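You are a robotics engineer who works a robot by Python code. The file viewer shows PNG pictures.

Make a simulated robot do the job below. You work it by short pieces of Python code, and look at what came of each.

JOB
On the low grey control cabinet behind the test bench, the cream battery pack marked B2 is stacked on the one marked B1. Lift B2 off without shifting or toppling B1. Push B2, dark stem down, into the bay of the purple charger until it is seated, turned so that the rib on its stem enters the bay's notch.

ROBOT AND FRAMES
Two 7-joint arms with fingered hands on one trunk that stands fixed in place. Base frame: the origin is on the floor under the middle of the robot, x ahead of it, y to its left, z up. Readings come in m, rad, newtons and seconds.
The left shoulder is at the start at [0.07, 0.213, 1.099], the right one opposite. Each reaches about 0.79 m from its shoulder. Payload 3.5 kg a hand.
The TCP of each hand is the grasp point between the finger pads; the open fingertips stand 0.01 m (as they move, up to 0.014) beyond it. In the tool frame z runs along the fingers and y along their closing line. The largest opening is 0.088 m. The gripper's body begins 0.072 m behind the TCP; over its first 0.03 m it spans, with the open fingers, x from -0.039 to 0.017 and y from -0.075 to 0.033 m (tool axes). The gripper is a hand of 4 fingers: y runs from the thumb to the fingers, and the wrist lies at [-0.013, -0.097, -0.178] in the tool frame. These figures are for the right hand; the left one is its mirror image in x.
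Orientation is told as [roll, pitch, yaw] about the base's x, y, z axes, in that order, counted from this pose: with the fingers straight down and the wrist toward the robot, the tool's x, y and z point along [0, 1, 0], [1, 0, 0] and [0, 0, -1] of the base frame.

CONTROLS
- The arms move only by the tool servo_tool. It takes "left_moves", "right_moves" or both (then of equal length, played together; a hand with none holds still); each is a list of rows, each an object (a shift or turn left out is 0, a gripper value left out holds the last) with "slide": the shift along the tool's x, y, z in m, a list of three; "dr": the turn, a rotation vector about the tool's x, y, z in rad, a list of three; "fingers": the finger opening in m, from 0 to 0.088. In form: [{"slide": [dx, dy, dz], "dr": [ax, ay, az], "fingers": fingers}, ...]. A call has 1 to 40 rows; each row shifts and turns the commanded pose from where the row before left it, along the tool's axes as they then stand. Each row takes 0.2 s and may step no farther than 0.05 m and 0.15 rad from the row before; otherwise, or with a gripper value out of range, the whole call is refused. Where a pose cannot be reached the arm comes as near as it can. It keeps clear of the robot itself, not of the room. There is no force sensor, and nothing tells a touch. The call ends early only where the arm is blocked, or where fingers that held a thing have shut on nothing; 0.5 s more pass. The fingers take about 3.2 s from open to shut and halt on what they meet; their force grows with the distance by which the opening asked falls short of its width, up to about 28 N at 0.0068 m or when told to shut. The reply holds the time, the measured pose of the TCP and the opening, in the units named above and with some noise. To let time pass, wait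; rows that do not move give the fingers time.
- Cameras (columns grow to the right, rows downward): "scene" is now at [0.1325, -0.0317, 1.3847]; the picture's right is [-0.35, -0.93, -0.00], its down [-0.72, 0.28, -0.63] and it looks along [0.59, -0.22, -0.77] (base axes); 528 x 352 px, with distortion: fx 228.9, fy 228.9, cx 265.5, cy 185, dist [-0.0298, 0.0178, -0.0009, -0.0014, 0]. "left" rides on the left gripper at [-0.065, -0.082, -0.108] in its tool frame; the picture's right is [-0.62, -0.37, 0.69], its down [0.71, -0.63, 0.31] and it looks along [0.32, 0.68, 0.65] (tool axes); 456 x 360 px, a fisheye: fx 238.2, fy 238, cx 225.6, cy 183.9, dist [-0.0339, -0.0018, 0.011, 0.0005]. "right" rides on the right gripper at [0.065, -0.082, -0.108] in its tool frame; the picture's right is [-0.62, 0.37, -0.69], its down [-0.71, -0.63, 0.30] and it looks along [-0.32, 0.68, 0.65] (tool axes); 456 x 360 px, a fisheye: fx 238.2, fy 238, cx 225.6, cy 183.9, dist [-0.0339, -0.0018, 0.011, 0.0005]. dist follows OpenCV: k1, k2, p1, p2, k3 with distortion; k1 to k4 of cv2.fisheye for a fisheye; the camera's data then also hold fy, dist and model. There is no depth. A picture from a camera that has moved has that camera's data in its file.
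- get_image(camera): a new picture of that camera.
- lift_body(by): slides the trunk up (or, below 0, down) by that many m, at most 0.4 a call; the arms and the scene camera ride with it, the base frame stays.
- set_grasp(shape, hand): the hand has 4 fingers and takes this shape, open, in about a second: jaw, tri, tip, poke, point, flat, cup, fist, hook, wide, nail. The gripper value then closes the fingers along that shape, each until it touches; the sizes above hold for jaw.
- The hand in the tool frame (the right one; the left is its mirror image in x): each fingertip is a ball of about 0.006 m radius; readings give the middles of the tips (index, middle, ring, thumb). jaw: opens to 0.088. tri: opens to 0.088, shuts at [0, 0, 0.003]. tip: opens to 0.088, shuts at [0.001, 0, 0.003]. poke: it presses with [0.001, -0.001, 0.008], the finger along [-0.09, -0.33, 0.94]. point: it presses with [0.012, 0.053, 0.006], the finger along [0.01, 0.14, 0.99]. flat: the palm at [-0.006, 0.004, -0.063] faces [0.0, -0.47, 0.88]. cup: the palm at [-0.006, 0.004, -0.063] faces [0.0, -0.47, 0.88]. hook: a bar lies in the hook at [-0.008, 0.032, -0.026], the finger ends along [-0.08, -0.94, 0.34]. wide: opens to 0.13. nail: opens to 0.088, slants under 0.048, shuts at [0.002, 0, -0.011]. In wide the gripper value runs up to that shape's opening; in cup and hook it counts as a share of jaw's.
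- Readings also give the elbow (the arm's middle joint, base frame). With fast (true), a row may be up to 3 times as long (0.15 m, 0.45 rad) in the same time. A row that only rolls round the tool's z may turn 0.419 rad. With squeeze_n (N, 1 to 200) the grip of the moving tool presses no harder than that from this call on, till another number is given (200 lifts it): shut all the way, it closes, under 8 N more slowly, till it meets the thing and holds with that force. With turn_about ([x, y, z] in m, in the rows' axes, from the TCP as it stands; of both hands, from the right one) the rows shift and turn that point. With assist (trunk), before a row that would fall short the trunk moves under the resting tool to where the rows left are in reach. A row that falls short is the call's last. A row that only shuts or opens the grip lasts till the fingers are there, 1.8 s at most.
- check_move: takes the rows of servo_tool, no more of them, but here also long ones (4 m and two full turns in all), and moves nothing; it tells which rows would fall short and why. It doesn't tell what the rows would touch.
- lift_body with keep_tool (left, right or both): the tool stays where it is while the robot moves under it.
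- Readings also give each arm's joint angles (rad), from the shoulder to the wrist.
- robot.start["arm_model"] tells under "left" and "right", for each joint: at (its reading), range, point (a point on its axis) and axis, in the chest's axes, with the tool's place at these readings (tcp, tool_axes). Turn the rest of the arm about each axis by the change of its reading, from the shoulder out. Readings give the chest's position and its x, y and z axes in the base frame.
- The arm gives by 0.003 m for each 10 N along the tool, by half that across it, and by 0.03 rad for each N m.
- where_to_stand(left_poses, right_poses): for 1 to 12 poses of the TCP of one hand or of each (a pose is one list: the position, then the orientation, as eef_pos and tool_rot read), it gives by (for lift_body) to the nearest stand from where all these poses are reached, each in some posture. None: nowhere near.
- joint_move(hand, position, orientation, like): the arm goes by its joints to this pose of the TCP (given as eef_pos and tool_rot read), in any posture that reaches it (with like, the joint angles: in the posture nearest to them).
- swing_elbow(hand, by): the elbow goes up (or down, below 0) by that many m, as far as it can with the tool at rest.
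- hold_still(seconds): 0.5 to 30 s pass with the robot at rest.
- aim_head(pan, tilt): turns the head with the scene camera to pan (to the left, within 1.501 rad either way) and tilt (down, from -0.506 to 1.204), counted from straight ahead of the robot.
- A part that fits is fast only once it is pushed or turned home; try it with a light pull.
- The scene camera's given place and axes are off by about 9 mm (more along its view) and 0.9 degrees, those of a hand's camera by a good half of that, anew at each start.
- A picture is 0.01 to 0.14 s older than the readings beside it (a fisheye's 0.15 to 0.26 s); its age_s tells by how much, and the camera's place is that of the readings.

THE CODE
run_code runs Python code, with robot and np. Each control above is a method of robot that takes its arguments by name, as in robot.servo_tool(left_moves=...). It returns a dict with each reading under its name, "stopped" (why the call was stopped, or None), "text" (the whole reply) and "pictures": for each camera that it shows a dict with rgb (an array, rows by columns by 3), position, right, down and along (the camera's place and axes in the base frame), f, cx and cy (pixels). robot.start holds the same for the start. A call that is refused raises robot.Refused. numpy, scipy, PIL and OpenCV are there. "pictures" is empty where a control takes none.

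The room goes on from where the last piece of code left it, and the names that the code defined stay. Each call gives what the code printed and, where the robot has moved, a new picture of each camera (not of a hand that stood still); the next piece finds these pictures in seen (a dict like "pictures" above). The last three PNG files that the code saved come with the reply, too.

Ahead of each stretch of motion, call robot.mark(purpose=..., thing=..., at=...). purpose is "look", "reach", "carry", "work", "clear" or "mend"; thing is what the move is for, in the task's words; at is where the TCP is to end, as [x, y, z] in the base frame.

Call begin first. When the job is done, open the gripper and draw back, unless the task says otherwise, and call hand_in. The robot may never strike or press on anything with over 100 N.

Request:
begin()

```text
The code runs in /workdir/runs/start0.
time: 0.0
left_eef_pos: [0.5624, -0.0087, 1.1196]
left_tool_rot: [0.002, 0.003, 0.0]
left_gripper_width: 0.0877
left_shape: jaw
left_fingertips: [[-0.0047, 0.0486, 0.0019], [0.0094, 0.0494, 0.0028], [0.023, 0.0498, 0.0], [-0.0008, -0.0497, 0.0013]]
left_joint angles: [2.475, -0.051, 1.047, 1.213, 1.148, -0.422, -0.284]
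left_elbow: [0.2617, 0.174, 1.3205]
right_eef_pos: [0.3656, -0.427, 1.1986]
right_tool_rot: [0.0, 0.001, 0.0]
right_gripper_width: 0.0877
right_shape: jaw
right_fingertips: [[0.0047, 0.0491, 0.0022], [-0.0093, 0.0499, 0.0024], [-0.0222, 0.0506, 0.0002], [-0.0001, -0.0498, 0.001]]
right_joint angles: [2.964, -0.065, -1.286, 1.688, -1.246, -0.712, -0.063]
right_elbow: [0.1276, -0.2214, 1.3911]
trunk travel left (down, up): [-0.662, 0.178]
chest position: [0.0032, -0.0014, 1.0978]
chest axes: [[1.0, -0.0002, -0.0025], [0.0002, 1.0, 0.0012], [0.0025, -0.0012, 1.0]]
head pan, tilt: [-0.363, 0.883]
at 0 s; pictures: scene, right, left
```

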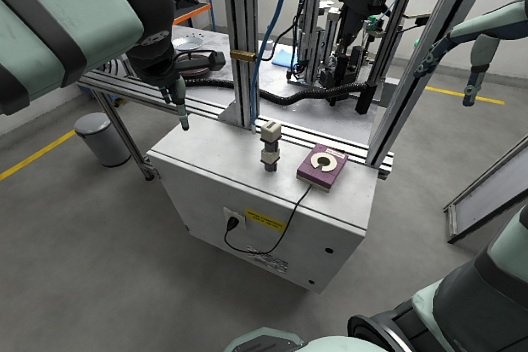

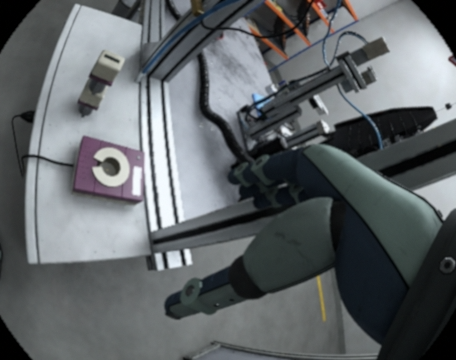

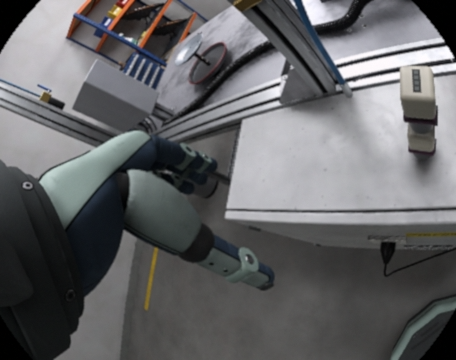

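```python
import cv2, json
from PIL import Image
S=robot.start
print(S.keys())
for k,p in S['pictures'].items():
    print(k,{a:(b if a!='rgb' else b.shape) for a,b in p.items()})
print(S['arm_model'])
def crop(p,box,s,name):
    im=Image.fromarray(np.asarray(p['rgb']).astype(np.uint8)).crop(box)
    im=im.resize((im.width*s,im.height*s),Image.BICUBIC); im.save(name)
P0=S['pictures']
crop(P0['scene'],(240,105,370,205),8,'a.png')
crop(P0['right'],(55,35,175,215),6,'b.png')
crop(P0['left'],(370,50,456,170),8,'c.png')
```

```text
dict_keys(['stopped', 'text', 'time', 'left_eef_pos', 'left_tool_rot', 'left_gripper_width', 'left_shape', 'left_fingertips', 'left_joint angles', 'left_elbow', 'right_eef_pos', 'right_tool_rot', 'right_gripper_width', 'right_shape', 'right_fingertips', 'right_joint angles', 'right_elbow', 'trunk travel left (down, up)', 'chest position', 'chest axes', 'head pan, tilt', 'pictures', 'arm_model'])
scene {'position': array([ 0.1325, -0.0317,  1.3847]), 'right': array([-3.549e-01, -9.349e-01, -2.000e-04]), 'down': array([-0.7243,  0.2751, -0.6322]), 'along': array([ 0.5911, -0.2242, -0.7748]), 'f': 228.9, 'cx': 265.5, 'cy': 185.0, 'fy': 228.9, 'dist': array([-0.0298,  0.0178, -0.0009, -0.0014,  0.    ]), 'model': 'radial', 'age_s': 0.054, 'rgb': (352, 528, 3)}
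right {'position': array([ 0.2839, -0.3625,  1.309 ]), 'right': array([ 0.3703, -0.6185,  0.6932]), 'down': array([-0.6297, -0.7156, -0.3021]), 'along': array([ 0.6829, -0.3247, -0.6544]), 'f': 238.2, 'cx': 225.6, 'cy': 183.9, 'fy': 238.0, 'dist': array([-0.0339, -0.0018,  0.011 ,  0.0005]), 'model': 'fisheye', 'age_s': 0.232, 'rgb': (360, 456, 3)}
left {'position': array([ 0.4815, -0.0736,  1.2281]), 'right': array([-0.3698, -0.6192, -0.6927]), 'down': array([-0.6303,  0.7149, -0.3026]), 'along': array([ 0.6826,  0.3247, -0.6547]), 'f': 238.2, 'cx': 225.6, 'cy': 183.9, 'fy': 238.0, 'dist': array([-0.0339, -0.0018,  0.011 ,  0.0005]), 'model': 'fisheye', 'age_s': 0.215, 'rgb': (360, 456, 3)}
{'left': {'at': [2.47435, -0.05149, 1.04772, 1.21231, 1.14773, -0.42307, -0.28379], 'range': [[-1.15192, 2.96706], [-0.40143, 2.56563], [-2.56563, 2.56563], [0.03491, 2.51327], [-1.46608, 1.46608], [-2.00713, 2.00713], [-3.00197, 3.00197]], 'point': [[0.0673, 0.1467, 0.0002], [0.0673, 0.2142, 0.0001], [0.1218, 0.2098, 0.0697], [0.2596, 0.1743, 0.2221], [0.3964, -0.0018, 0.237], [0.459, 0.0064, 0.2017], [0.4922, 0.0064, 0.1579]], 'axis': [[0.0, -1.0, 0.0012], [-0.787, 0.0008, 0.6169], [-0.6161, 0.0505, -0.7861], [0.6976, 0.4983, -0.5148], [0.4487, 0.2564, 0.8561], [0.2228, -0.9598, 0.1706], [-0.6049, 0.0011, 0.7963]], 'slides': [False, False, False, False, False, False, False], 'tcp': [0.5565, -0.0064, 0.0243], 'tool_axes': [[0.0002, 1.0, -0.0013], [1.0, -0.0002, 0.0039], [0.0039, -0.0013, -1.0]]}, 'right': {'at': [2.96392, -0.06475, -1.28666, 1.68738, -1.24564, -0.71262, -0.06318], 'range': [[-1.15192, 2.96706], [-0.40143, 2.56563], [-2.56563, 2.56563], [0.03491, 2.51327], [-1.46608, 1.46608], [-2.00713, 2.00713], [-3.00197, 3.00197]], 'point': [[0.0673, -0.1441, 0.0005], [0.0673, -0.2116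, 0.0006], [0.0827, -0.2057, 0.0876], [0.1269, -0.2198, 0.2909], [0.1915, -0.4337, 0.2968], [0.2622, -0.4367, 0.2818], [0.2954, -0.4367, 0.238]], 'axis': [[0.0, -1.0, 0.0012], [0.9847, -0.0002, -0.1744], [0.174, 0.0659, 0.9825], [0.942, 0.2795, -0.1856], [-0.2062, 0.0459, -0.9774], [-0.0501, -0.9981, -0.0363], [0.6046, -0.0014, -0.7965]], 'slides': [False, False, False, False, False, False, False], 'tcp': [0.3597, -0.4244, 0.1043], 'tool_axes': [[-0.0002, 1.0, -0.0019], [1.0, 0.0002, 0.0035], [0.0035, -0.0019, -1.0]]}}
at 0 s; pictures: a.png, b.png, c.png
```

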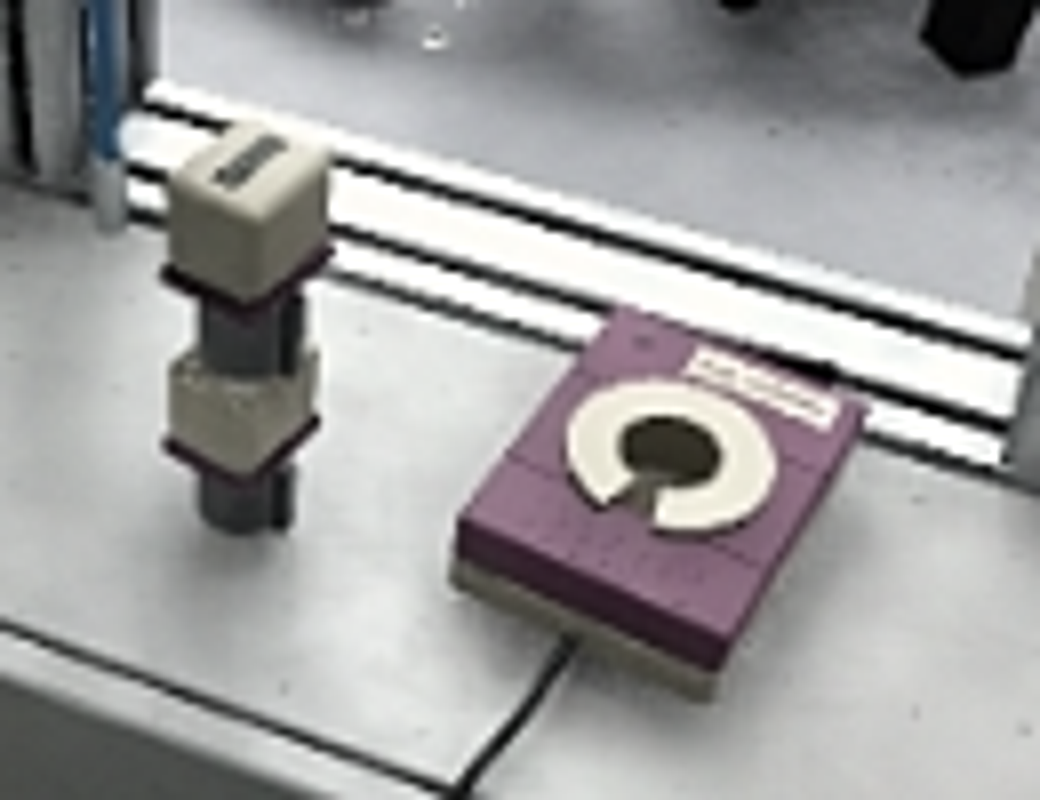

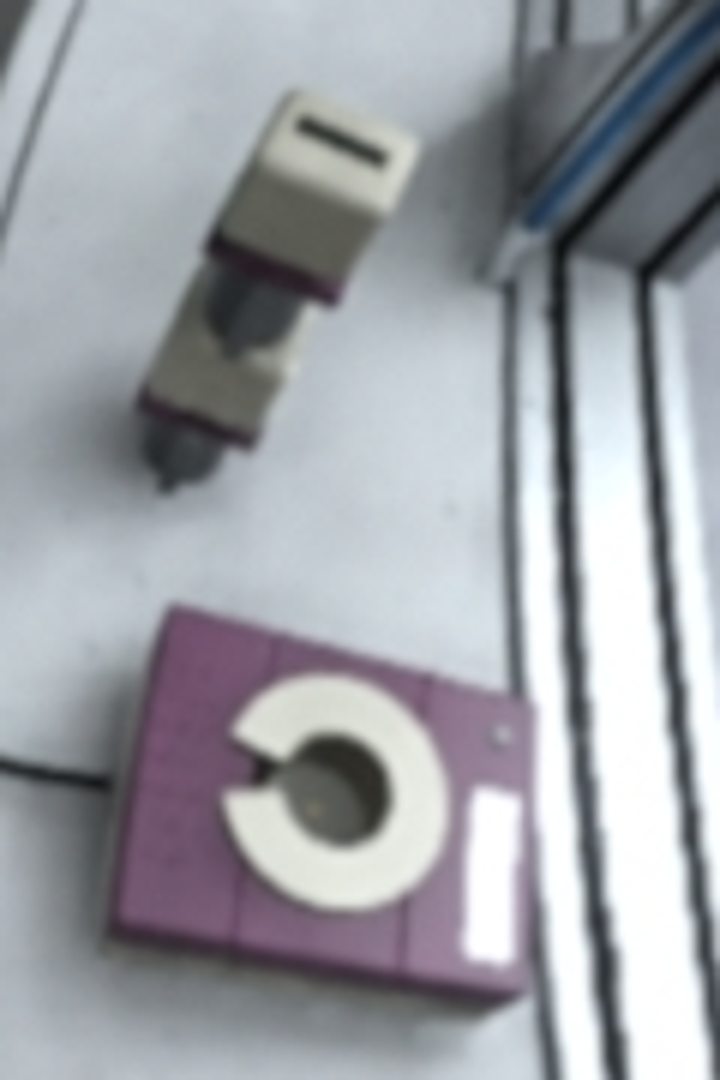

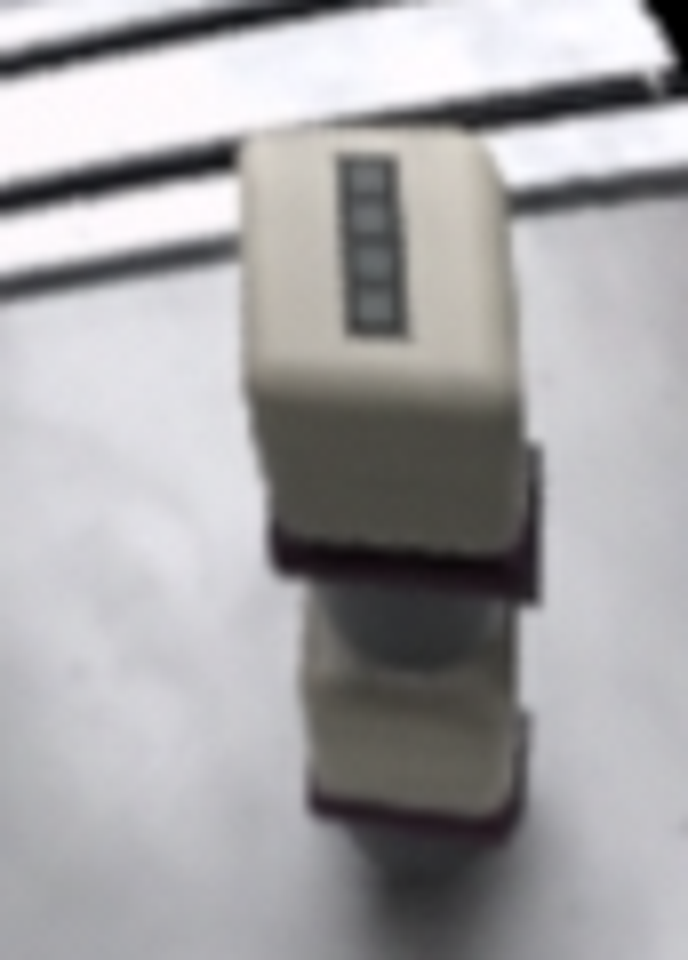

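```python
from scipy.spatial.transform import Rotation as Rot
from scipy.optimize import least_squares
np.set_printoptions(precision=4,suppress=True)
def KK(p): return np.array([[p['f'],0,p['cx']],[0,p.get('fy',p['f']),p['cy']],[0,0,1.]])
def RR(p): return np.array([p['right'],p['down'],p['along']]).T
def ray(p,uv):
    uv=np.array(uv,float).reshape(-1,1,2)
    if p['model']=='fisheye': n=cv2.fisheye.undistortPoints(uv,KK(p),np.array(p['dist'],float))
    else: n=cv2.undistortPoints(uv,KK(p),np.array(p['dist'],float))
    n=n.reshape(-1,2); d=np.c_[n,np.ones(len(n))]@RR(p).T
    d/=np.linalg.norm(d,axis=1)[:,None]
    return d[0] if len(d)==1 else d
def proj(p,X):
    X=np.array(X,float).reshape(-1,3); c=(X-p['position'])@RR(p)
    if p['model']=='fisheye':
        r=np.hypot(c[:,0],c[:,1]); th=np.arctan2(r,c[:,2]); k=p['dist']
        td=th*(1+k[0]*th**2+k[1]*th**4+k[2]*th**6+k[3]*th**8)
        n=c[:,:2]*(td/np.maximum(r,1e-9))[:,None]
        uv=n*[p['f'],p['fy']]+[p['cx'],p['cy']]
    else:
        uv=cv2.projectPoints(c,np.zeros(3),np.zeros(3),KK(p),np.array(p['dist'],float))[0].reshape(-1,2)
    return uv
def tri(obs):
    A=np.zeros((3,3));b=np.zeros(3)
    for p,uv in obs:
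        d=ray(p,uv);M=np.eye(3)-np.outer(d,d);A+=M;b+=M@p['position']
    X=np.linalg.solve(A,b)
    return X,[np.round(proj(p,X)[0]-uv,1) for p,uv in obs]
def onz(p,uv,z):
    d=ray(p,uv); return p['position']+d*(z-p['position'][2])/d[2]
def avg(cam,n=8):
    ps=[robot.get_image(camera=cam)['pictures'][cam] for i in range(n)]
    p=dict(ps[-1]); p['rgb']=np.mean([q['rgb'].astype(float) for q in ps],0)
    for k in ['position','right','down','along']: p[k]=np.mean([q[k] for q in ps],0)
    return p
def unc(box,s,xy): return np.array([box[0]+(xy[0]+.5)/s-.5,box[1]+(xy[1]+.5)/s-.5])
A0={c:avg(c) for c in ['scene','left','right']}
bs,br,bl=(240,105,370,205),(55,35,175,215),(370,50,456,170)
s=lambda x,y:(A0['scene'],unc(bs,8,(x,y))); r=lambda x,y:(A0['right'],unc(br,6,(x,y))); l=lambda x,y:(A0['left'],unc(bl,8,(x,y)))
print('gauge near',tri([s(226,186),r(297,123),l(378,338)]))
print('gauge far',tri([s(277,140),r(386,161),l(367,153)]))
print('band near right',tri([s(245,320),r(207,252),l(540,603)]))
print('band far right',tri([s(333,260),r(338,305)]))
print('band near left',tri([s(162,280),l(274,572)]))
print('b1 band near right',tri([s(245,488),r(138,407),l(518,845)]))
print('charger near left',tri([s(458,518),r(172,604)]))
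print('charger near right',tri([s(728,640),r(116,922)]))
print('charger far left',tri([s(617,305),r(537,702)]))
print('charger far right',tri([s(868,402),r(528,985)]))
print('hole',tri([s(671,451),r(336,790)]))
crop(A0['scene'],(250,112,295,180),14,'a.png')
crop(A0['right'],(70,42,132,124),12,'b.png')
crop(A0['right'],(65,130,150,210),12,'c.png')
```

```text
gauge near (array([ 0.5607, -0.1923,  1.0388]), [array([-3. ,  1.5]), array([ 5.9, -1.6]), array([9.2, 3.5])])
gauge far (array([ 0.5767, -0.2162,  1.0389]), [array([-2.7,  1.4]), array([ 5.4, -1.5]), array([7.9, 2.9])])
band near right (array([ 0.5417, -0.1956,  0.9973]), [array([-1.5,  2.3]), array([ 5.4, -2.6]), array([5.7, 2.7])])
band far right (array([ 0.5498, -0.2345,  1.0071]), [array([0.6, 1.3]), array([ 1.3, -1.6])])
band near left (array([ 0.5884, -0.1844,  0.9847]), [array([-1.4,  0.9]), array([ 1.5, -3.4])])
b1 band near right (array([ 0.5414, -0.1965,  0.9205]), [array([-1.5,  2.2]), array([ 5.3, -2.8]), array([5.1, 2.7])])
charger near left (array([ 0.491 , -0.2607,  0.9336]), [array([1.1, 1.7]), array([ 1.5, -2.7])])
charger near right (array([ 0.4139, -0.3202,  0.9319]), [array([1.5, 1.6]), array([ 1.3, -3.2])])
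charger far left (array([ 0.5659, -0.3611,  0.9368]), [array([0.8, 1.4]), array([ 1.3, -2. ])])
charger far right (array([ 0.4904, -0.4201,  0.9369]), [array([0.7, 0.9]), array([ 0.8, -1.6])])
hole (array([ 0.4871, -0.3381,  0.9421]), [array([1.1, 1.5]), array([ 1.4, -2.6])])
at 0 s; pictures: a.png, b.png, c.png
```

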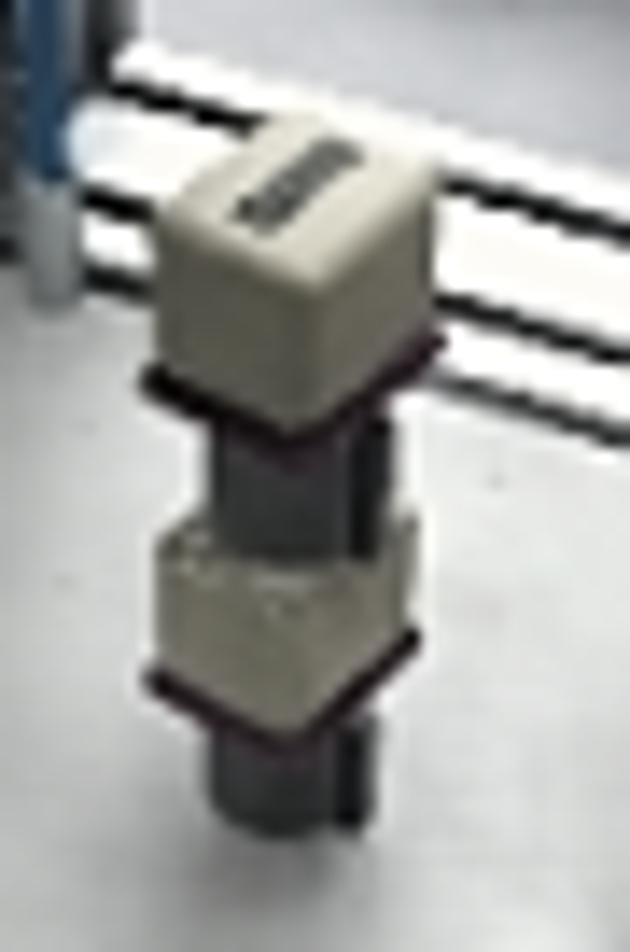

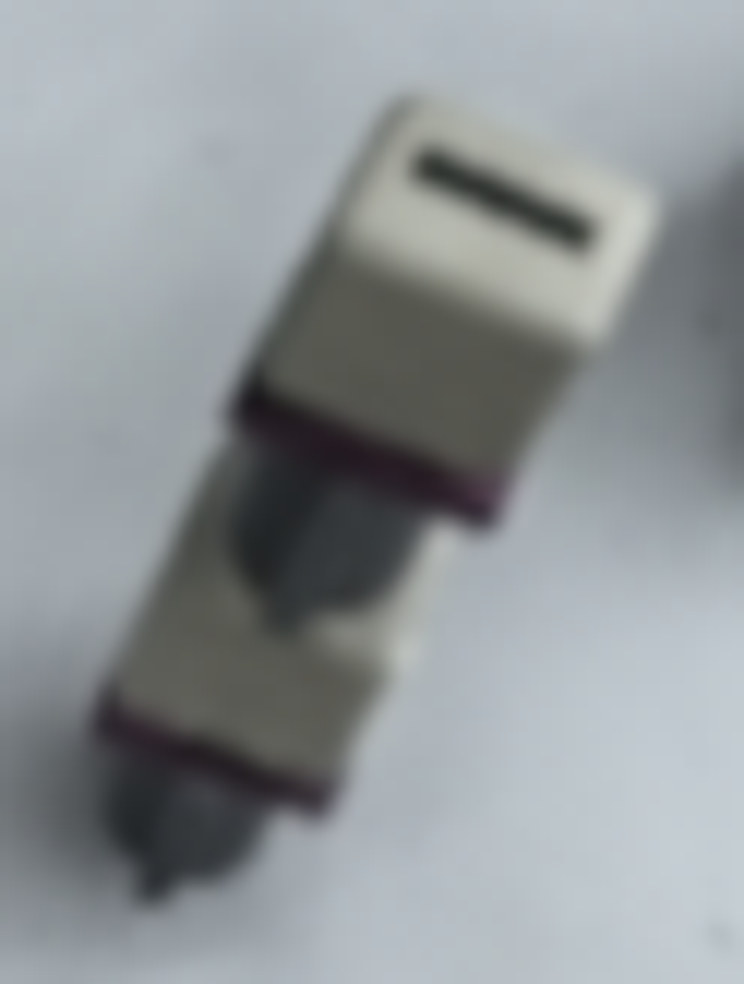

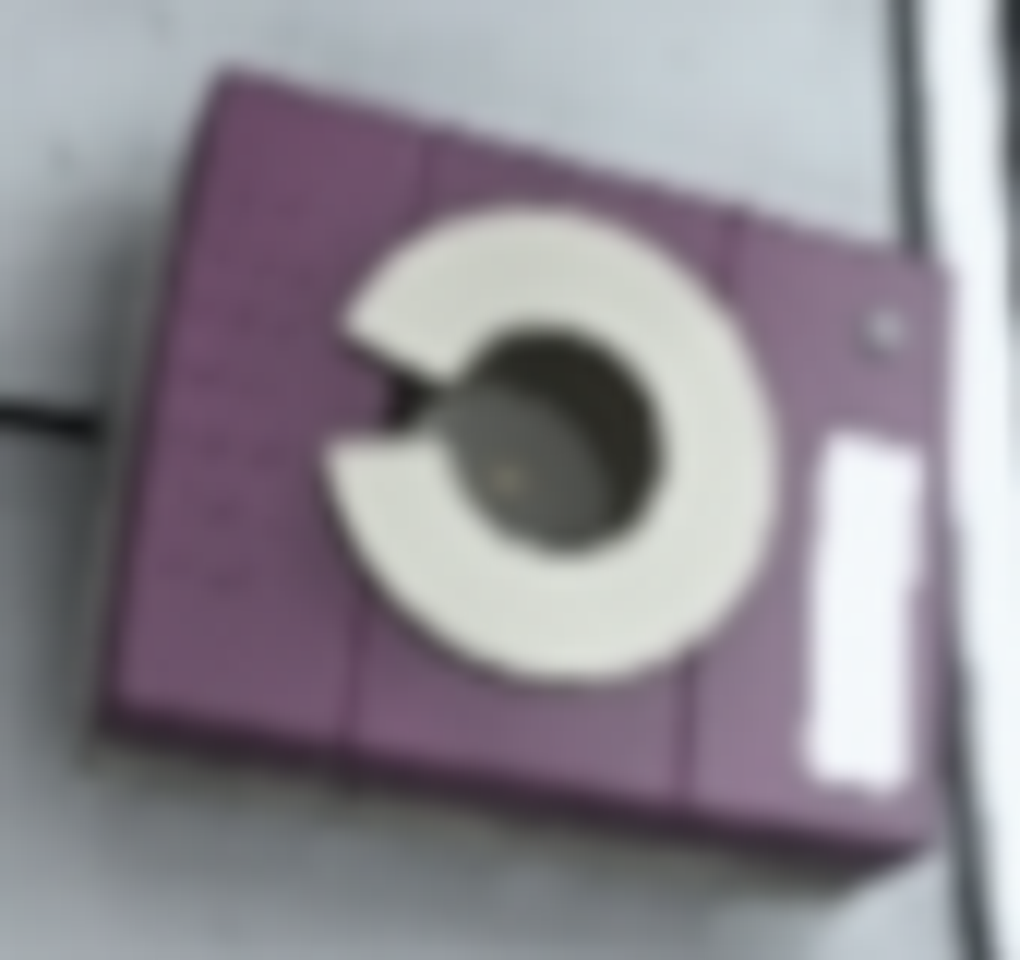

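```python
crop(A0['scene'],(0,0,528,352),3,'a.png')
crop(A0['right'],(0,0,456,360),3,'b.png')
crop(A0['left'],(0,0,456,360),3,'c.png')
rs=[robot.get_image(camera='right') for i in range(5)]
for q in rs: print({k:v for k,v in q.items() if k in('time','right_eef_pos','right_tool_rot')}, q['pictures']['right']['position'],q['pictures']['right']['along'])
print(rs[0].keys())
```

```text
{} [ 0.2839 -0.3625  1.309 ] [ 0.6829 -0.3247 -0.6544]
{} [ 0.2839 -0.3625  1.309 ] [ 0.6829 -0.3247 -0.6544]
{} [ 0.2839 -0.3625  1.309 ] [ 0.6829 -0.3247 -0.6544]
{} [ 0.2839 -0.3625  1.309 ] [ 0.6829 -0.3247 -0.6544]
{} [ 0.2839 -0.3625  1.309 ] [ 0.6829 -0.3247 -0.6544]
dict_keys(['stopped', 'text', 'taken', 'pictures'])
at 0 s; pictures: a.png, b.png, c.png
```

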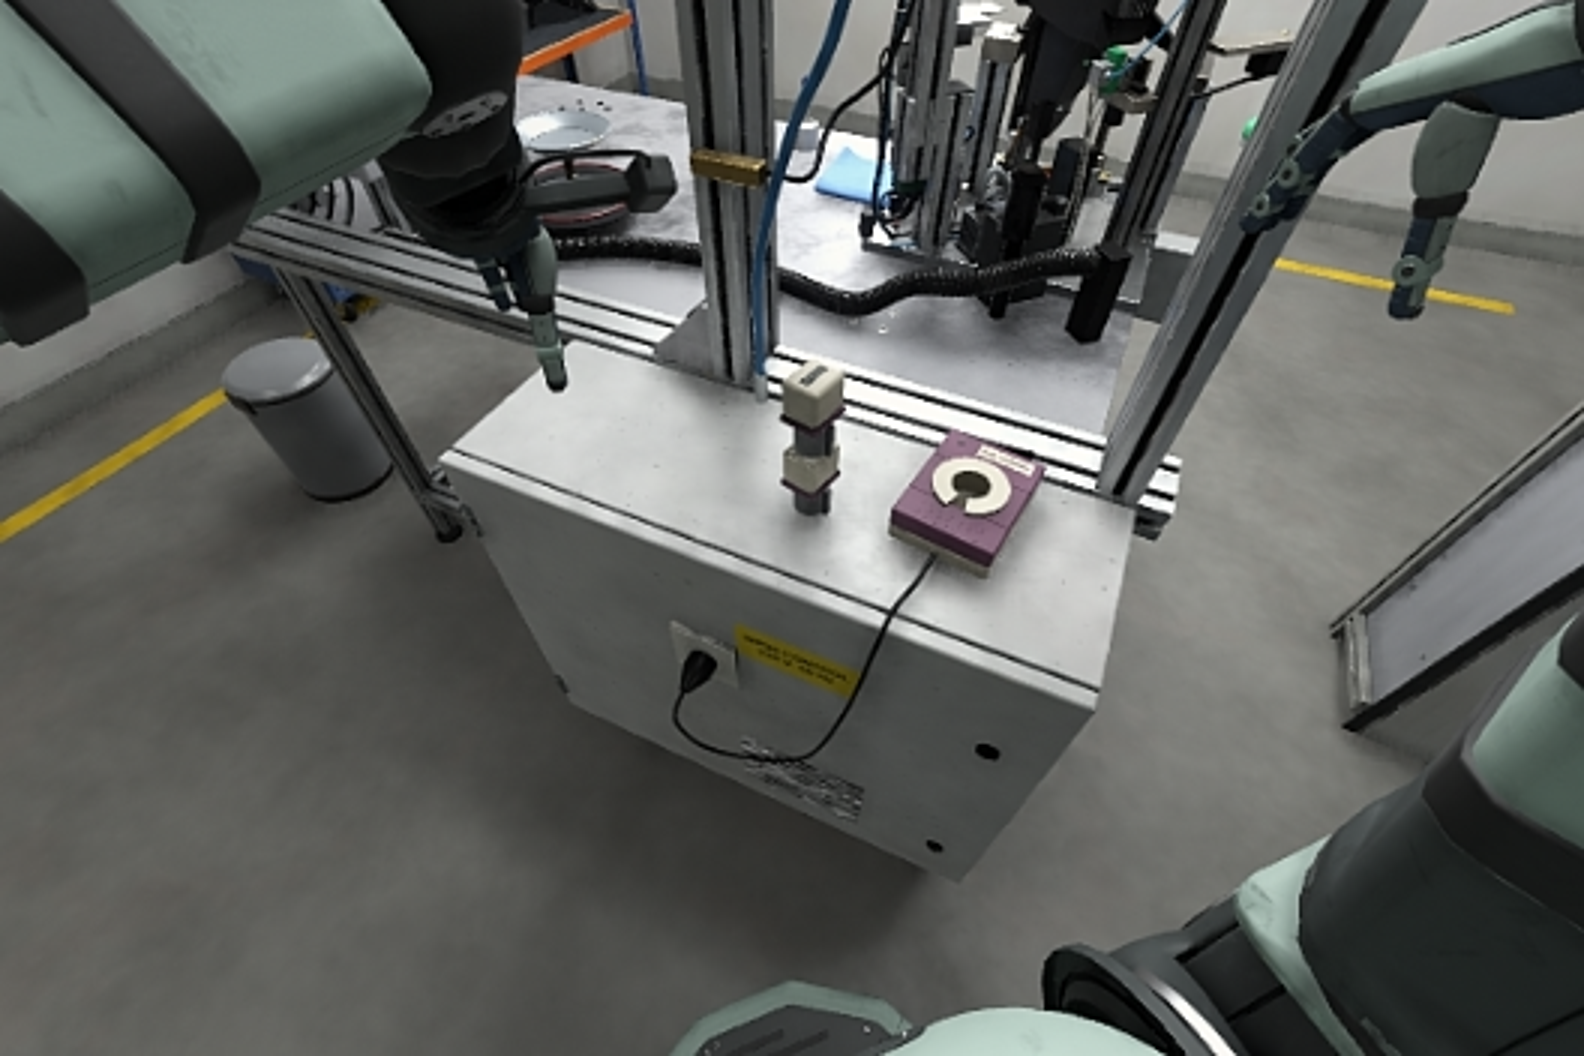

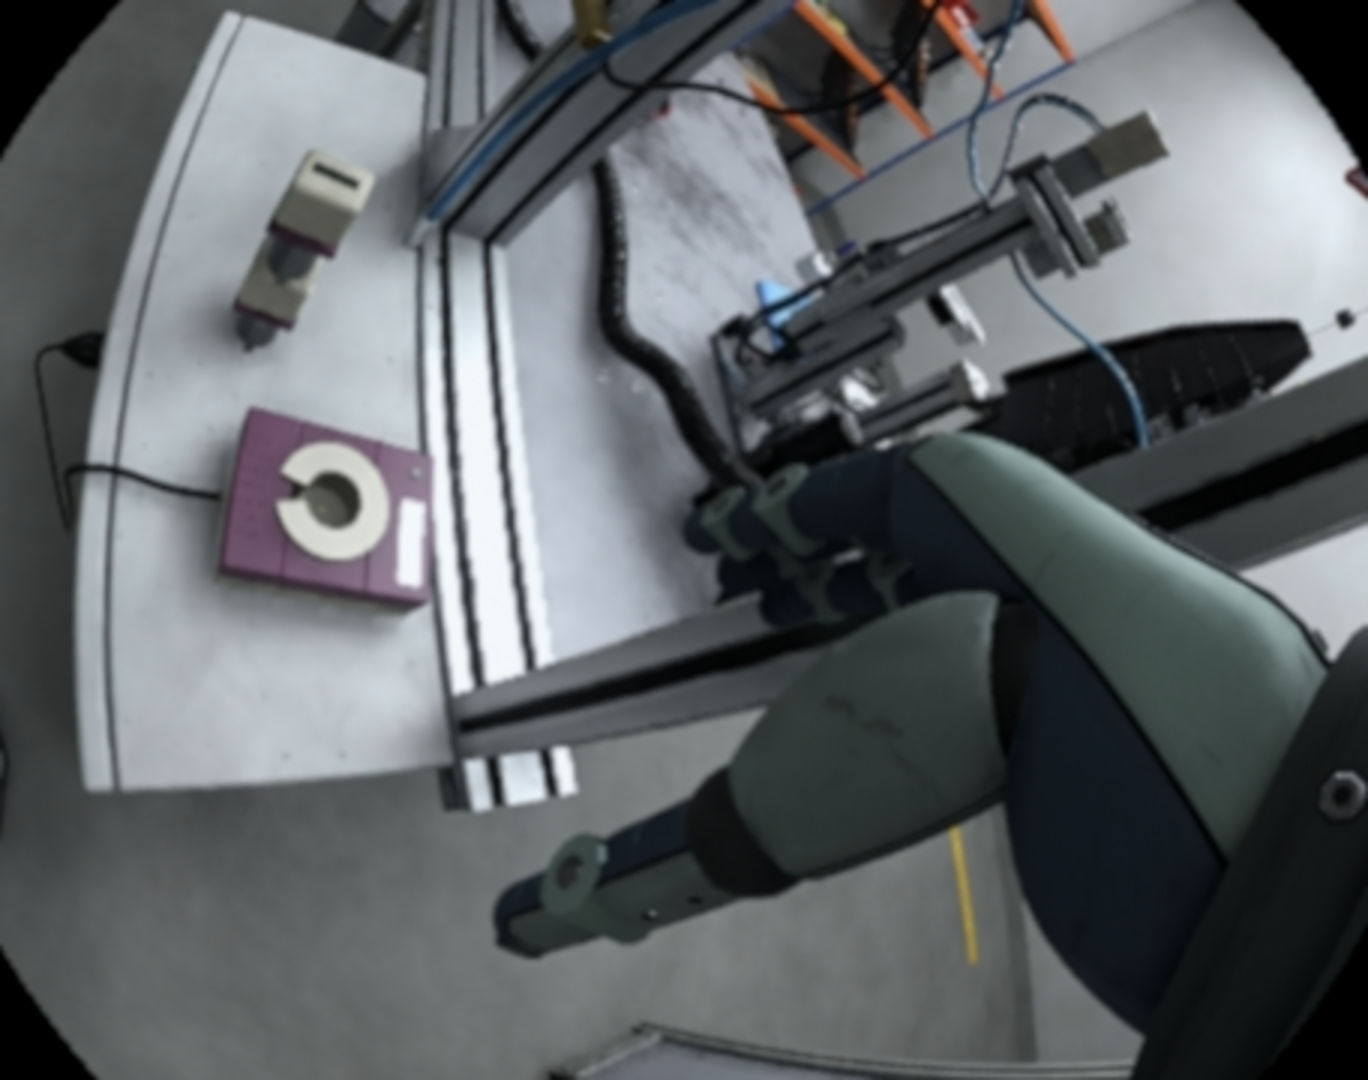

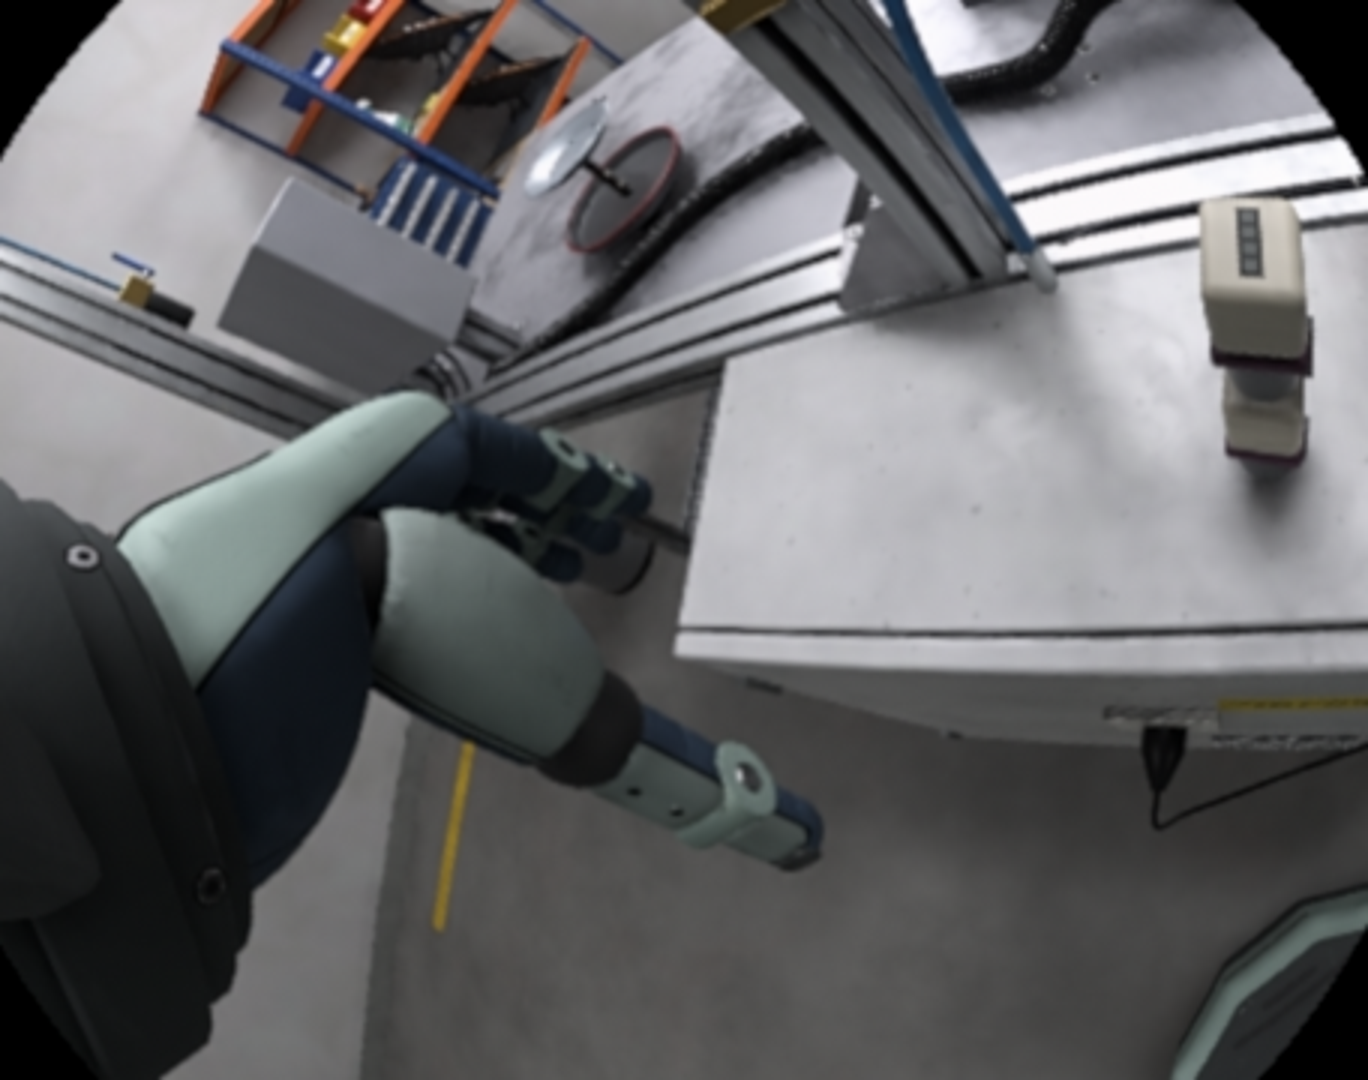

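```python
R0=np.array([[0,1,0],[1,0,0],[0,0,-1.]]).T
def toolR(rpy): return Rot.from_euler('xyz',rpy).as_matrix()@R0
def tips(st,h): return np.array(st[h+'_eef_pos'])+np.array(st[h+'_fingertips'])@toolR(st[h+'_tool_rot']).T
for c in A0:
    for h in ['left','right']:
        if c in('scene',h): print(c,h,np.round((proj(A0[c],tips(S,h))+.5)*3-.5).tolist())
def corr(p,x):
    q=dict(p); R=RR(p); R2=R@Rot.from_rotvec(x[3:6]).as_matrix()
    q['position']=p['position']+R@x[:3]; q['right'],q['down'],q['along']=R2.T; return q
F=lambda x,y:unc((0,0),3,(x,y))
s2=lambda x,y:unc((250,112),14,(x,y)); r2=lambda x,y:unc((70,42),12,(x,y)); r3=lambda x,y:unc((65,130),12,(x,y))
s1=lambda x,y:unc(bs,8,(x,y)); l1=lambda x,y:unc(bl,8,(x,y))
pts={
'cabNL':dict(scene=F(439,459),right=F(225,11),left=F(675,655)),
'cabNL2':dict(scene=F(452,447),right=F(242,14),left=F(679,629)),
'cabFL':dict(scene=F(574,341),right=F(424,76),left=F(725,359)),
'cabNR':dict(scene=F(1095,709),right=F(85,791)),
'cabNR2':dict(scene=F(1099,691),right=F(118,791)),
'cabFR':dict(scene=F(1136,509),right=F(454,765)),
'gN':dict(scene=s2(248,225),right=r2(416,160),left=l1(378,338)),
'gF':dict(scene=s2(347,148),right=r2(595,238),left=l1(367,153)),
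'bNR':dict(scene=s2(290,465),right=r2(226,420),left=l1(540,603)),
'b1NR':dict(scene=s2(288,760),right=r2(90,732),left=l1(518,845)),
'chNL':dict(scene=s1(458,518),right=r3(222,64)),
'chNR':dict(scene=s1(728,640),right=r3(114,700)),
'chFL':dict(scene=s1(617,305),right=r3(952,264)),
'chFR':dict(scene=s1(868,402),right=r3(935,835)),
'hole':dict(scene=s1(671,451),right=r3(553,440)),
'led':dict(scene=s1(643,342),right=r3(884,330)),
'w1':dict(scene=F(882,329),right=F(603,377),left=F(1091,77)),
'hose':dict(scene=F(762,398),right=F(411,243),left=F(1049,288)),
}
known=[('scene',tips(S,'right')[3],F(1407,303)),('scene',tips(S,'left')[3],F(556,380)),
('right',tips(S,'right')[3],F(528,918)),('right',tips(S,'right')[0],F(707,530)),
('left',tips(S,'left')[3],F(793,836)),('left',tips(S,'left')[0],F(630,495))]
cams=['scene','left','right']; names=list(pts)
X0=np.array([tri([(A0[c],uv) for c,uv in pts[n].items()])[0] for n in names])
sig={'scene':[.005,.005,.008,.01,.01,.01],'left':[.003,.003,.004,.007,.007,.007],'right':[.003,.003,.004,.007,.007,.007]}
def res(x):
    C={c:corr(A0[c],x[6*i:6*i+6]) for i,c in enumerate(cams)}; X=dict(zip(names,x[18:].reshape(-1,3))); o=[]
    for n in names:
        for c,uv in pts[n].items(): o+=list((proj(C[c],X[n])[0]-uv)/.5)
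    for c,Y,uv in known: o+=list((proj(C[c],Y)[0]-uv)/1.5)
    for g in (['cabNL','cabNL2','cabFL','cabNR','cabNR2','cabFR'],['chNL','chNR','chFL','chFR'],['gN','gF']):
        z=np.array([X[n][2] for n in g]); o+=list((z-z.mean())/.0007)
    for i,c in enumerate(cams): o+=list(x[6*i:6*i+6]/sig[c])
    return np.array(o)
sol=least_squares(res,np.r_[np.zeros(18),X0.ravel()],loss='soft_l1',x_scale=.01)
print(sol.cost); print(sol.x[:18].reshape(3,6))
CX={c:sol.x[6*i:6*i+6].copy() for i,c in enumerate(cams)}; C0={c:corr(A0[c],CX[c]) for c in cams}
XX=dict(zip(names,sol.x[18:].reshape(-1,3)))
for n in names: print(n,XX[n],[np.round(proj(C0[c],XX[n])[0]-uv,1).tolist() for c,uv in pts[n].items()])
for c,Y,uv in known: print(c,proj(C0[c],Y)[0]-uv)
```

```text
scene left [[534.0, 313.0], [514.0, 317.0], [493.0, 317.0], [547.0, 394.0]]
scene right [[1246.0, 229.0], [1263.0, 225.0], [1280.0, 217.0], [1400.0, 311.0]]
left left [[644.0, 532.0], [613.0, 571.0], [575.0, 603.0], [818.0, 888.0]]
right right [[706.0, 531.0], [739.0, 568.0], [774.0, 598.0], [536.0, 886.0]]
23.21389839819914
[[ 0.0004  0.0027 -0.0067 -0.0159 -0.009  -0.0132]
 [ 0.0037  0.0069 -0.0043 -0.0128  0.0018 -0.0024]
 [-0.0008 -0.001   0.0104 -0.0026  0.0066  0.008 ]]
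cabNL [0.7695 0.151  0.87  ] [[0.2, -0.0], [0.2, 0.1], [-0.1, 0.2]]
cabNL2 [0.7839 0.1376 0.8701] [[-0.1, 0.1], [0.1, 0.6], [-0.1, 0.0]]
cabFL [ 0.9437 -0.0199  0.8699] [[-0.1, -0.7], [0.1, -0.2], [0.4, 0.2]]
cabNR [ 0.2761 -0.345   0.8701] [[0.0, 0.3], [0.2, -0.1]]
cabNR2 [ 0.2899 -0.3593  0.8698] [[0.3, -0.2], [-0.1, -0.1]]
cabFR [ 0.4499 -0.5175  0.8699] [[0.3, 0.2], [0.0, -0.3]]
gN [ 0.5645 -0.1924  1.0286] [[-0.3, -0.1], [0.3, -0.0], [0.2, 0.1]]
gF [ 0.5804 -0.2174  1.0287] [[-0.4, -0.4], [0.2, 0.1], [0.1, 0.2]]
bNR [ 0.5416 -0.1956  0.9872] [[0.8, 0.7], [-0.6, -0.2], [-0.2, -0.3]]
b1NR [ 0.5418 -0.1959  0.9082] [[0.4, 0.5], [-0.2, -0.2], [-0.1, -0.2]]
chNL [ 0.5054 -0.2612  0.9098] [[-0.0, -0.2], [-0.1, 0.1]]
chNR [ 0.4241 -0.3235  0.9098] [[0.1, -0.1], [-0.1, -0.0]]
chFL [ 0.5857 -0.3666  0.9099] [[-0.0, 0.0], [0.0, 0.0]]
chFR [ 0.5065 -0.4287  0.9099] [[-0.5, -0.1], [0.0, 0.3]]
hole [ 0.5016 -0.3426  0.9179] [[0.0, 0.0], [0.0, -0.0]]
led [ 0.5656 -0.3667  0.9096] [[-0.2, -0.4], [-0.1, 0.2]]
w1 [ 0.8745 -0.4262  0.8355] [[-0.0, 0.2], [0.7, -0.3], [0.2, 0.2]]
hose [ 0.7458 -0.209   0.871 ] [[-0.3, 0.2], [-0.9, 0.2], [-0.1, -1.4]]
scene [-0.6375  0.4812]
scene [ 0.9372 -0.7628]
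right [ 0.2515 -0.2763]
right [-0.0711  0.5872]
left [0.2307 0.5049]
left [-0.2279  0.6535]
at 0 s; pictures: none, as the robot has not moved
```

```python
def Rz(a): return Rot.from_euler('z',a).as_matrix()
def rect(a,b,z,n=8):
    c=np.array([[a,b],[-a,b],[-a,-b],[a,-b],[a,b]]); o=[]
    for i in range(4):
        for t in np.linspace(0,1,n): o.append([*(c[i]*(1-t)+c[i+1]*t),z])
    return np.array(o)
def circ(r,z,a0=0,a1=2*np.pi,n=48):
    t=np.linspace(a0,a1,n); return np.c_[r*np.cos(t),r*np.sin(t),np.full(n,z)]
def over(p,box,s,lines,name=None,gam=1):
    a=(np.clip(np.asarray(p['rgb'])/255.,0,1)**gam*255).astype(np.uint8)
    im=Image.fromarray(a).crop(box); im=np.array(im.resize((im.width*s,im.height*s),Image.BICUBIC))
    for L in lines:
        uv=(proj(p,L)-box[:2]+.5)*s-.5
        if len(uv)==1: cv2.circle(im,tuple(int(v) for v in uv[0]),4,(0,255,0),1)
        else: cv2.polylines(im,[np.round(uv*16).astype(np.int32)],False,(255,0,0),1,cv2.LINE_AA,4)
    if name: Image.fromarray(im).save(name)
    return im
def ortho(p,c,R,half,res=.0002,gam=1):
    g=np.arange(-half,half+1e-9,res); U,V=np.meshgrid(g,-g)
    X=np.array(c)+np.c_[U.ravel(),V.ravel(),0*U.ravel()]@R.T
    uv=proj(p,X).astype(np.float32).reshape(len(g),len(g),2)
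    im=cv2.remap(np.asarray(p['rgb']).astype(np.float32),uv[...,0],uv[...,1],cv2.INTER_CUBIC)
    im=(np.clip(im/255,0,1)**gam*255).astype(np.uint8)
    m=len(g)//2; st=int(round(.01/res))
    for i in range(m%st,len(g),st):
        for j in range(m%st,len(g),st): cv2.circle(im,(i,j),1 if (i,j)!=(m,m) else 3,(255,0,0),-1)
    return im
def hs(ims,name):
    h=max(i.shape[0] for i in ims); Image.fromarray(np.hstack([np.pad(i,((0,h-i.shape[0]),(0,4),(0,0))) for i in ims])).save(name)
# pack frame: origin top centre, x = away from rib, z up
def pack(c,R,a=.019,b=.025,h=.037,hb=.042,H=.079,r=.016):
    Ls=[rect(a-.003,b-.003,0),rect(.003,.015,0),rect(a+.001,b+.001,-h),rect(a+.001,b+.001,-hb),circ(r,-H),np.array([[-r-.006,0,-hb],[-r-.006,0,-H],[-r,0,-H]])]
    return [np.array(c)+L@R.T for L in Ls]
cB=(XX['gN']+XX['gF'])/2; yB=np.radians(32.4)
Ls=pack(cB,Rz(yB))+pack(cB-[0,0,.079],Rz(yB))[2:]
hs([over(C0['scene'],(250,112,295,180),12,Ls),over(C0['right'],(70,42,132,124),10,Ls),over(C0['left'],(390,55,450,165),7,Ls)],'a.png')
yC=np.radians(-52.5)
hs([ortho(C0[c],[.505,-.345,.912],Rz(yC),.075,.00025) for c in['scene','right']],'b.png')
for n,uv in dict(post1a=F(716,378),post1b=F(752,388),post2a=F(1098,490),post2b=F(1135,505)).items(): print(n,onz(C0['scene'],uv,.87))
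print(tri([(C0['scene'],F(765,175)),(C0['right'],F(596,38))]))
```

```text
post1a [ 0.8027 -0.17    0.87  ]
post1b [ 0.7697 -0.2052  0.87  ]
post2a [ 0.4869 -0.4959  0.87  ]
post2b [ 0.4558 -0.5195  0.87  ]
(array([ 0.7296, -0.2181,  1.1282]), [array([-0.1, -0.8]), array([-0.7,  0.5])])
at 0 s; pictures: a.png, b.png
```

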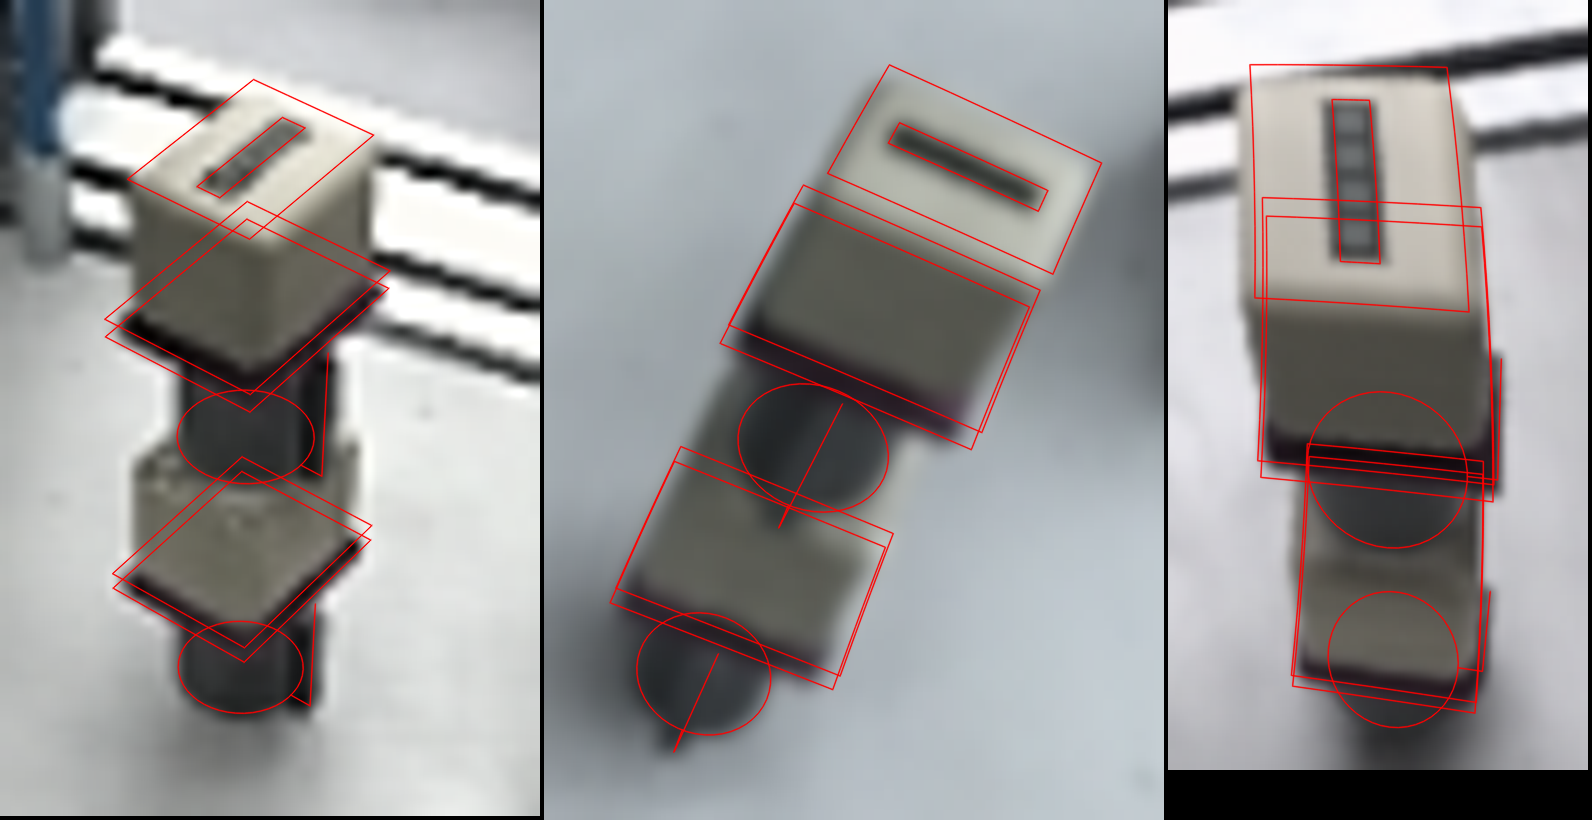

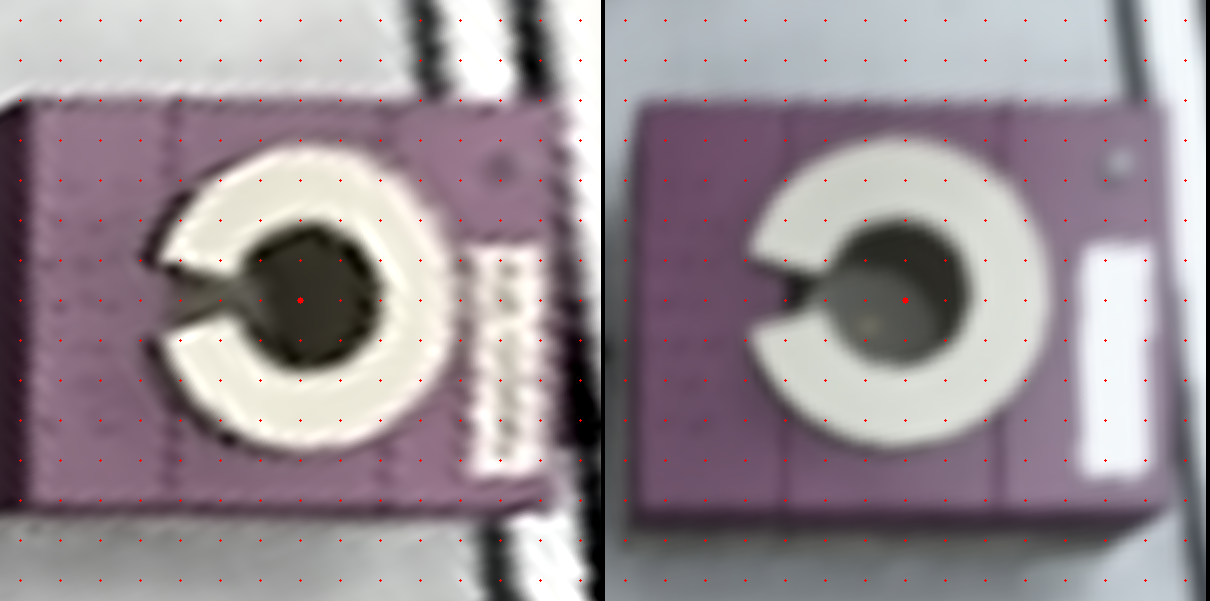

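```python
def yawR(d): return Rz(np.radians(d))@R0
CMD=[np.array(S['right_eef_pos']),toolR(S['right_tool_rot'])]
def mkrows(poses,start=None):
    p,R=start or CMD; rows=[]
    for q in poses:
        r_=dict(slide=(R.T@(q[0]-p)).tolist(),dr=Rot.from_matrix(R.T@q[1]).as_rotvec().tolist())
        if len(q)>2 and q[2] is not None: r_['fingers']=float(q[2])
        rows.append(r_); p,R=q[0],q[1]
    return rows
def bez(ctrl,Ra,Rb,n,f=None,ease=True,rwin=(0,1)):
    ctrl=np.array(ctrl,float); o=[]; rv=Rot.from_matrix(Ra.T@Rb).as_rotvec()
    def B(t):
        c=ctrl
        while len(c)>1: c=c[:-1]*(1-t)+c[1:]*t
        return c[0]
    T=np.linspace(0,1,200); Q=np.array([B(t) for t in T]); L=np.r_[0,np.cumsum(np.linalg.norm(np.diff(Q,axis=0),axis=1))]
    for i in range(1,n+1):
        u=i/n; u=u*u*(3-2*u) if ease else u
        t=np.interp(u*L[-1],L,T) if L[-1]>1e-9 else u
        w=np.clip((u-rwin[0])/(rwin[1]-rwin[0]),0,1)
        o.append((B(t),Ra@Rot.from_rotvec(rv*w).as_matrix(),f))
    return o
LOG=[]
def go(poses,**kw):
    global CMD,ST
    ST=robot.servo_tool(right_moves=mkrows(poses),**kw); CMD=[poses[-1][0].copy(),poses[-1][1].copy()]; LOG.append(ST)
    for k in ['stopped','time','right_eef_pos','right_tool_rot','right_gripper_width','right_fingertips','right_joint angles','right_elbow','chest position','left_eef_pos']: print(k,ST.get(k))
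    print('cmd',CMD[0],Rot.from_matrix(CMD[1]@R0.T).as_euler('xyz'))
    return ST
Rg=yawR(32); Ri=yawR(-52.5); cH=np.array([.5035,-.3435,.915])
pg=cB+Rg@[.004,0,.018]
pre=pg+[0,0,.06]
plan=[(pre,Rg),(pg,Rg),(pg+[0,0,.03],Rg),(cH+[0,0,.10],Ri),(cH+[0,0,.02],Ri)]
print(robot.check_move(right_moves=mkrows(plan))['text'])
path=bez([CMD[0],pre+[-.03,-.03,.07],pre],CMD[1],Rg,14,f=.07)
print([round(np.linalg.norm(r_['slide']),3) for r_ in mkrows(path)])
print(robot.check_move(right_moves=mkrows(path))['text'])
```

```text
every row is in reach
right fingertips at the last pose, as now bent (base frame): [[0.536, -0.378, 0.935], [0.526, -0.388, 0.934], [0.515, -0.396, 0.937], [0.472, -0.303, 0.936]]
[np.float64(0.005), np.float64(0.014), np.float64(0.021), np.float64(0.027), np.float64(0.031), np.float64(0.034), np.float64(0.036), np.float64(0.036), np.float64(0.034), np.float64(0.031), np.float64(0.027), np.float64(0.021), np.float64(0.014), np.float64(0.005)]
every row is in reach
right fingertips at the last pose, as now bent (base frame): [[0.608, -0.17, 1.07], [0.616, -0.182, 1.069], [0.624, -0.193, 1.072], [0.527, -0.227, 1.071]]
at 0 s; pictures: scene
```

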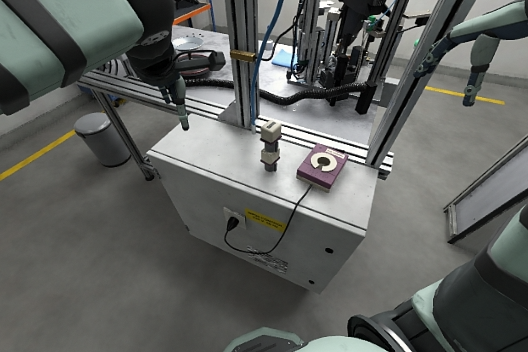

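```python
robot.mark(purpose='reach',thing='battery pack B2',at=pg.tolist())
S1=go(path)
A1={c:avg(c) for c in cams}; C1={c:corr(A1[c],CX[c]) for c in cams}
Ls=pack(cB,Rz(yB),a=.018,b=.0235)
T=[t[None] for t in tips(S1,'right')]
over(C1['right'],(0,0,456,360),3,Ls+T,'a.png')
over(C1['scene'],(200,40,400,220),6,Ls+T,'b.png')
over(C1['left'],(340,0,456,170),7,Ls+T,'c.png');
```

```text
stopped None
time 3.9
right_eef_pos [0.5688, -0.2017, 1.0709]
right_tool_rot [-0.003, -0.001, 0.556]
right_gripper_width 0.0688
right_fingertips [[0.0049, 0.0404, 0.0031], [-0.009, 0.041, 0.0035], [-0.0226, 0.0422, 0.0], [-0.0002, -0.0404, 0.0016]]
right_joint angles [2.513, -0.237, -0.733, 1.478, -1.168, -0.297, -0.021]
right_elbow [0.2603, -0.1591, 1.3251]
chest position [0.004, -0.0007, 1.0992]
left_eef_pos [0.5625, -0.008, 1.1194]
cmd [ 0.5703 -0.2015  1.0706] [0.     0.     0.5585]
at 4 s; pictures: scene, right, a.png, b.png, c.png
```

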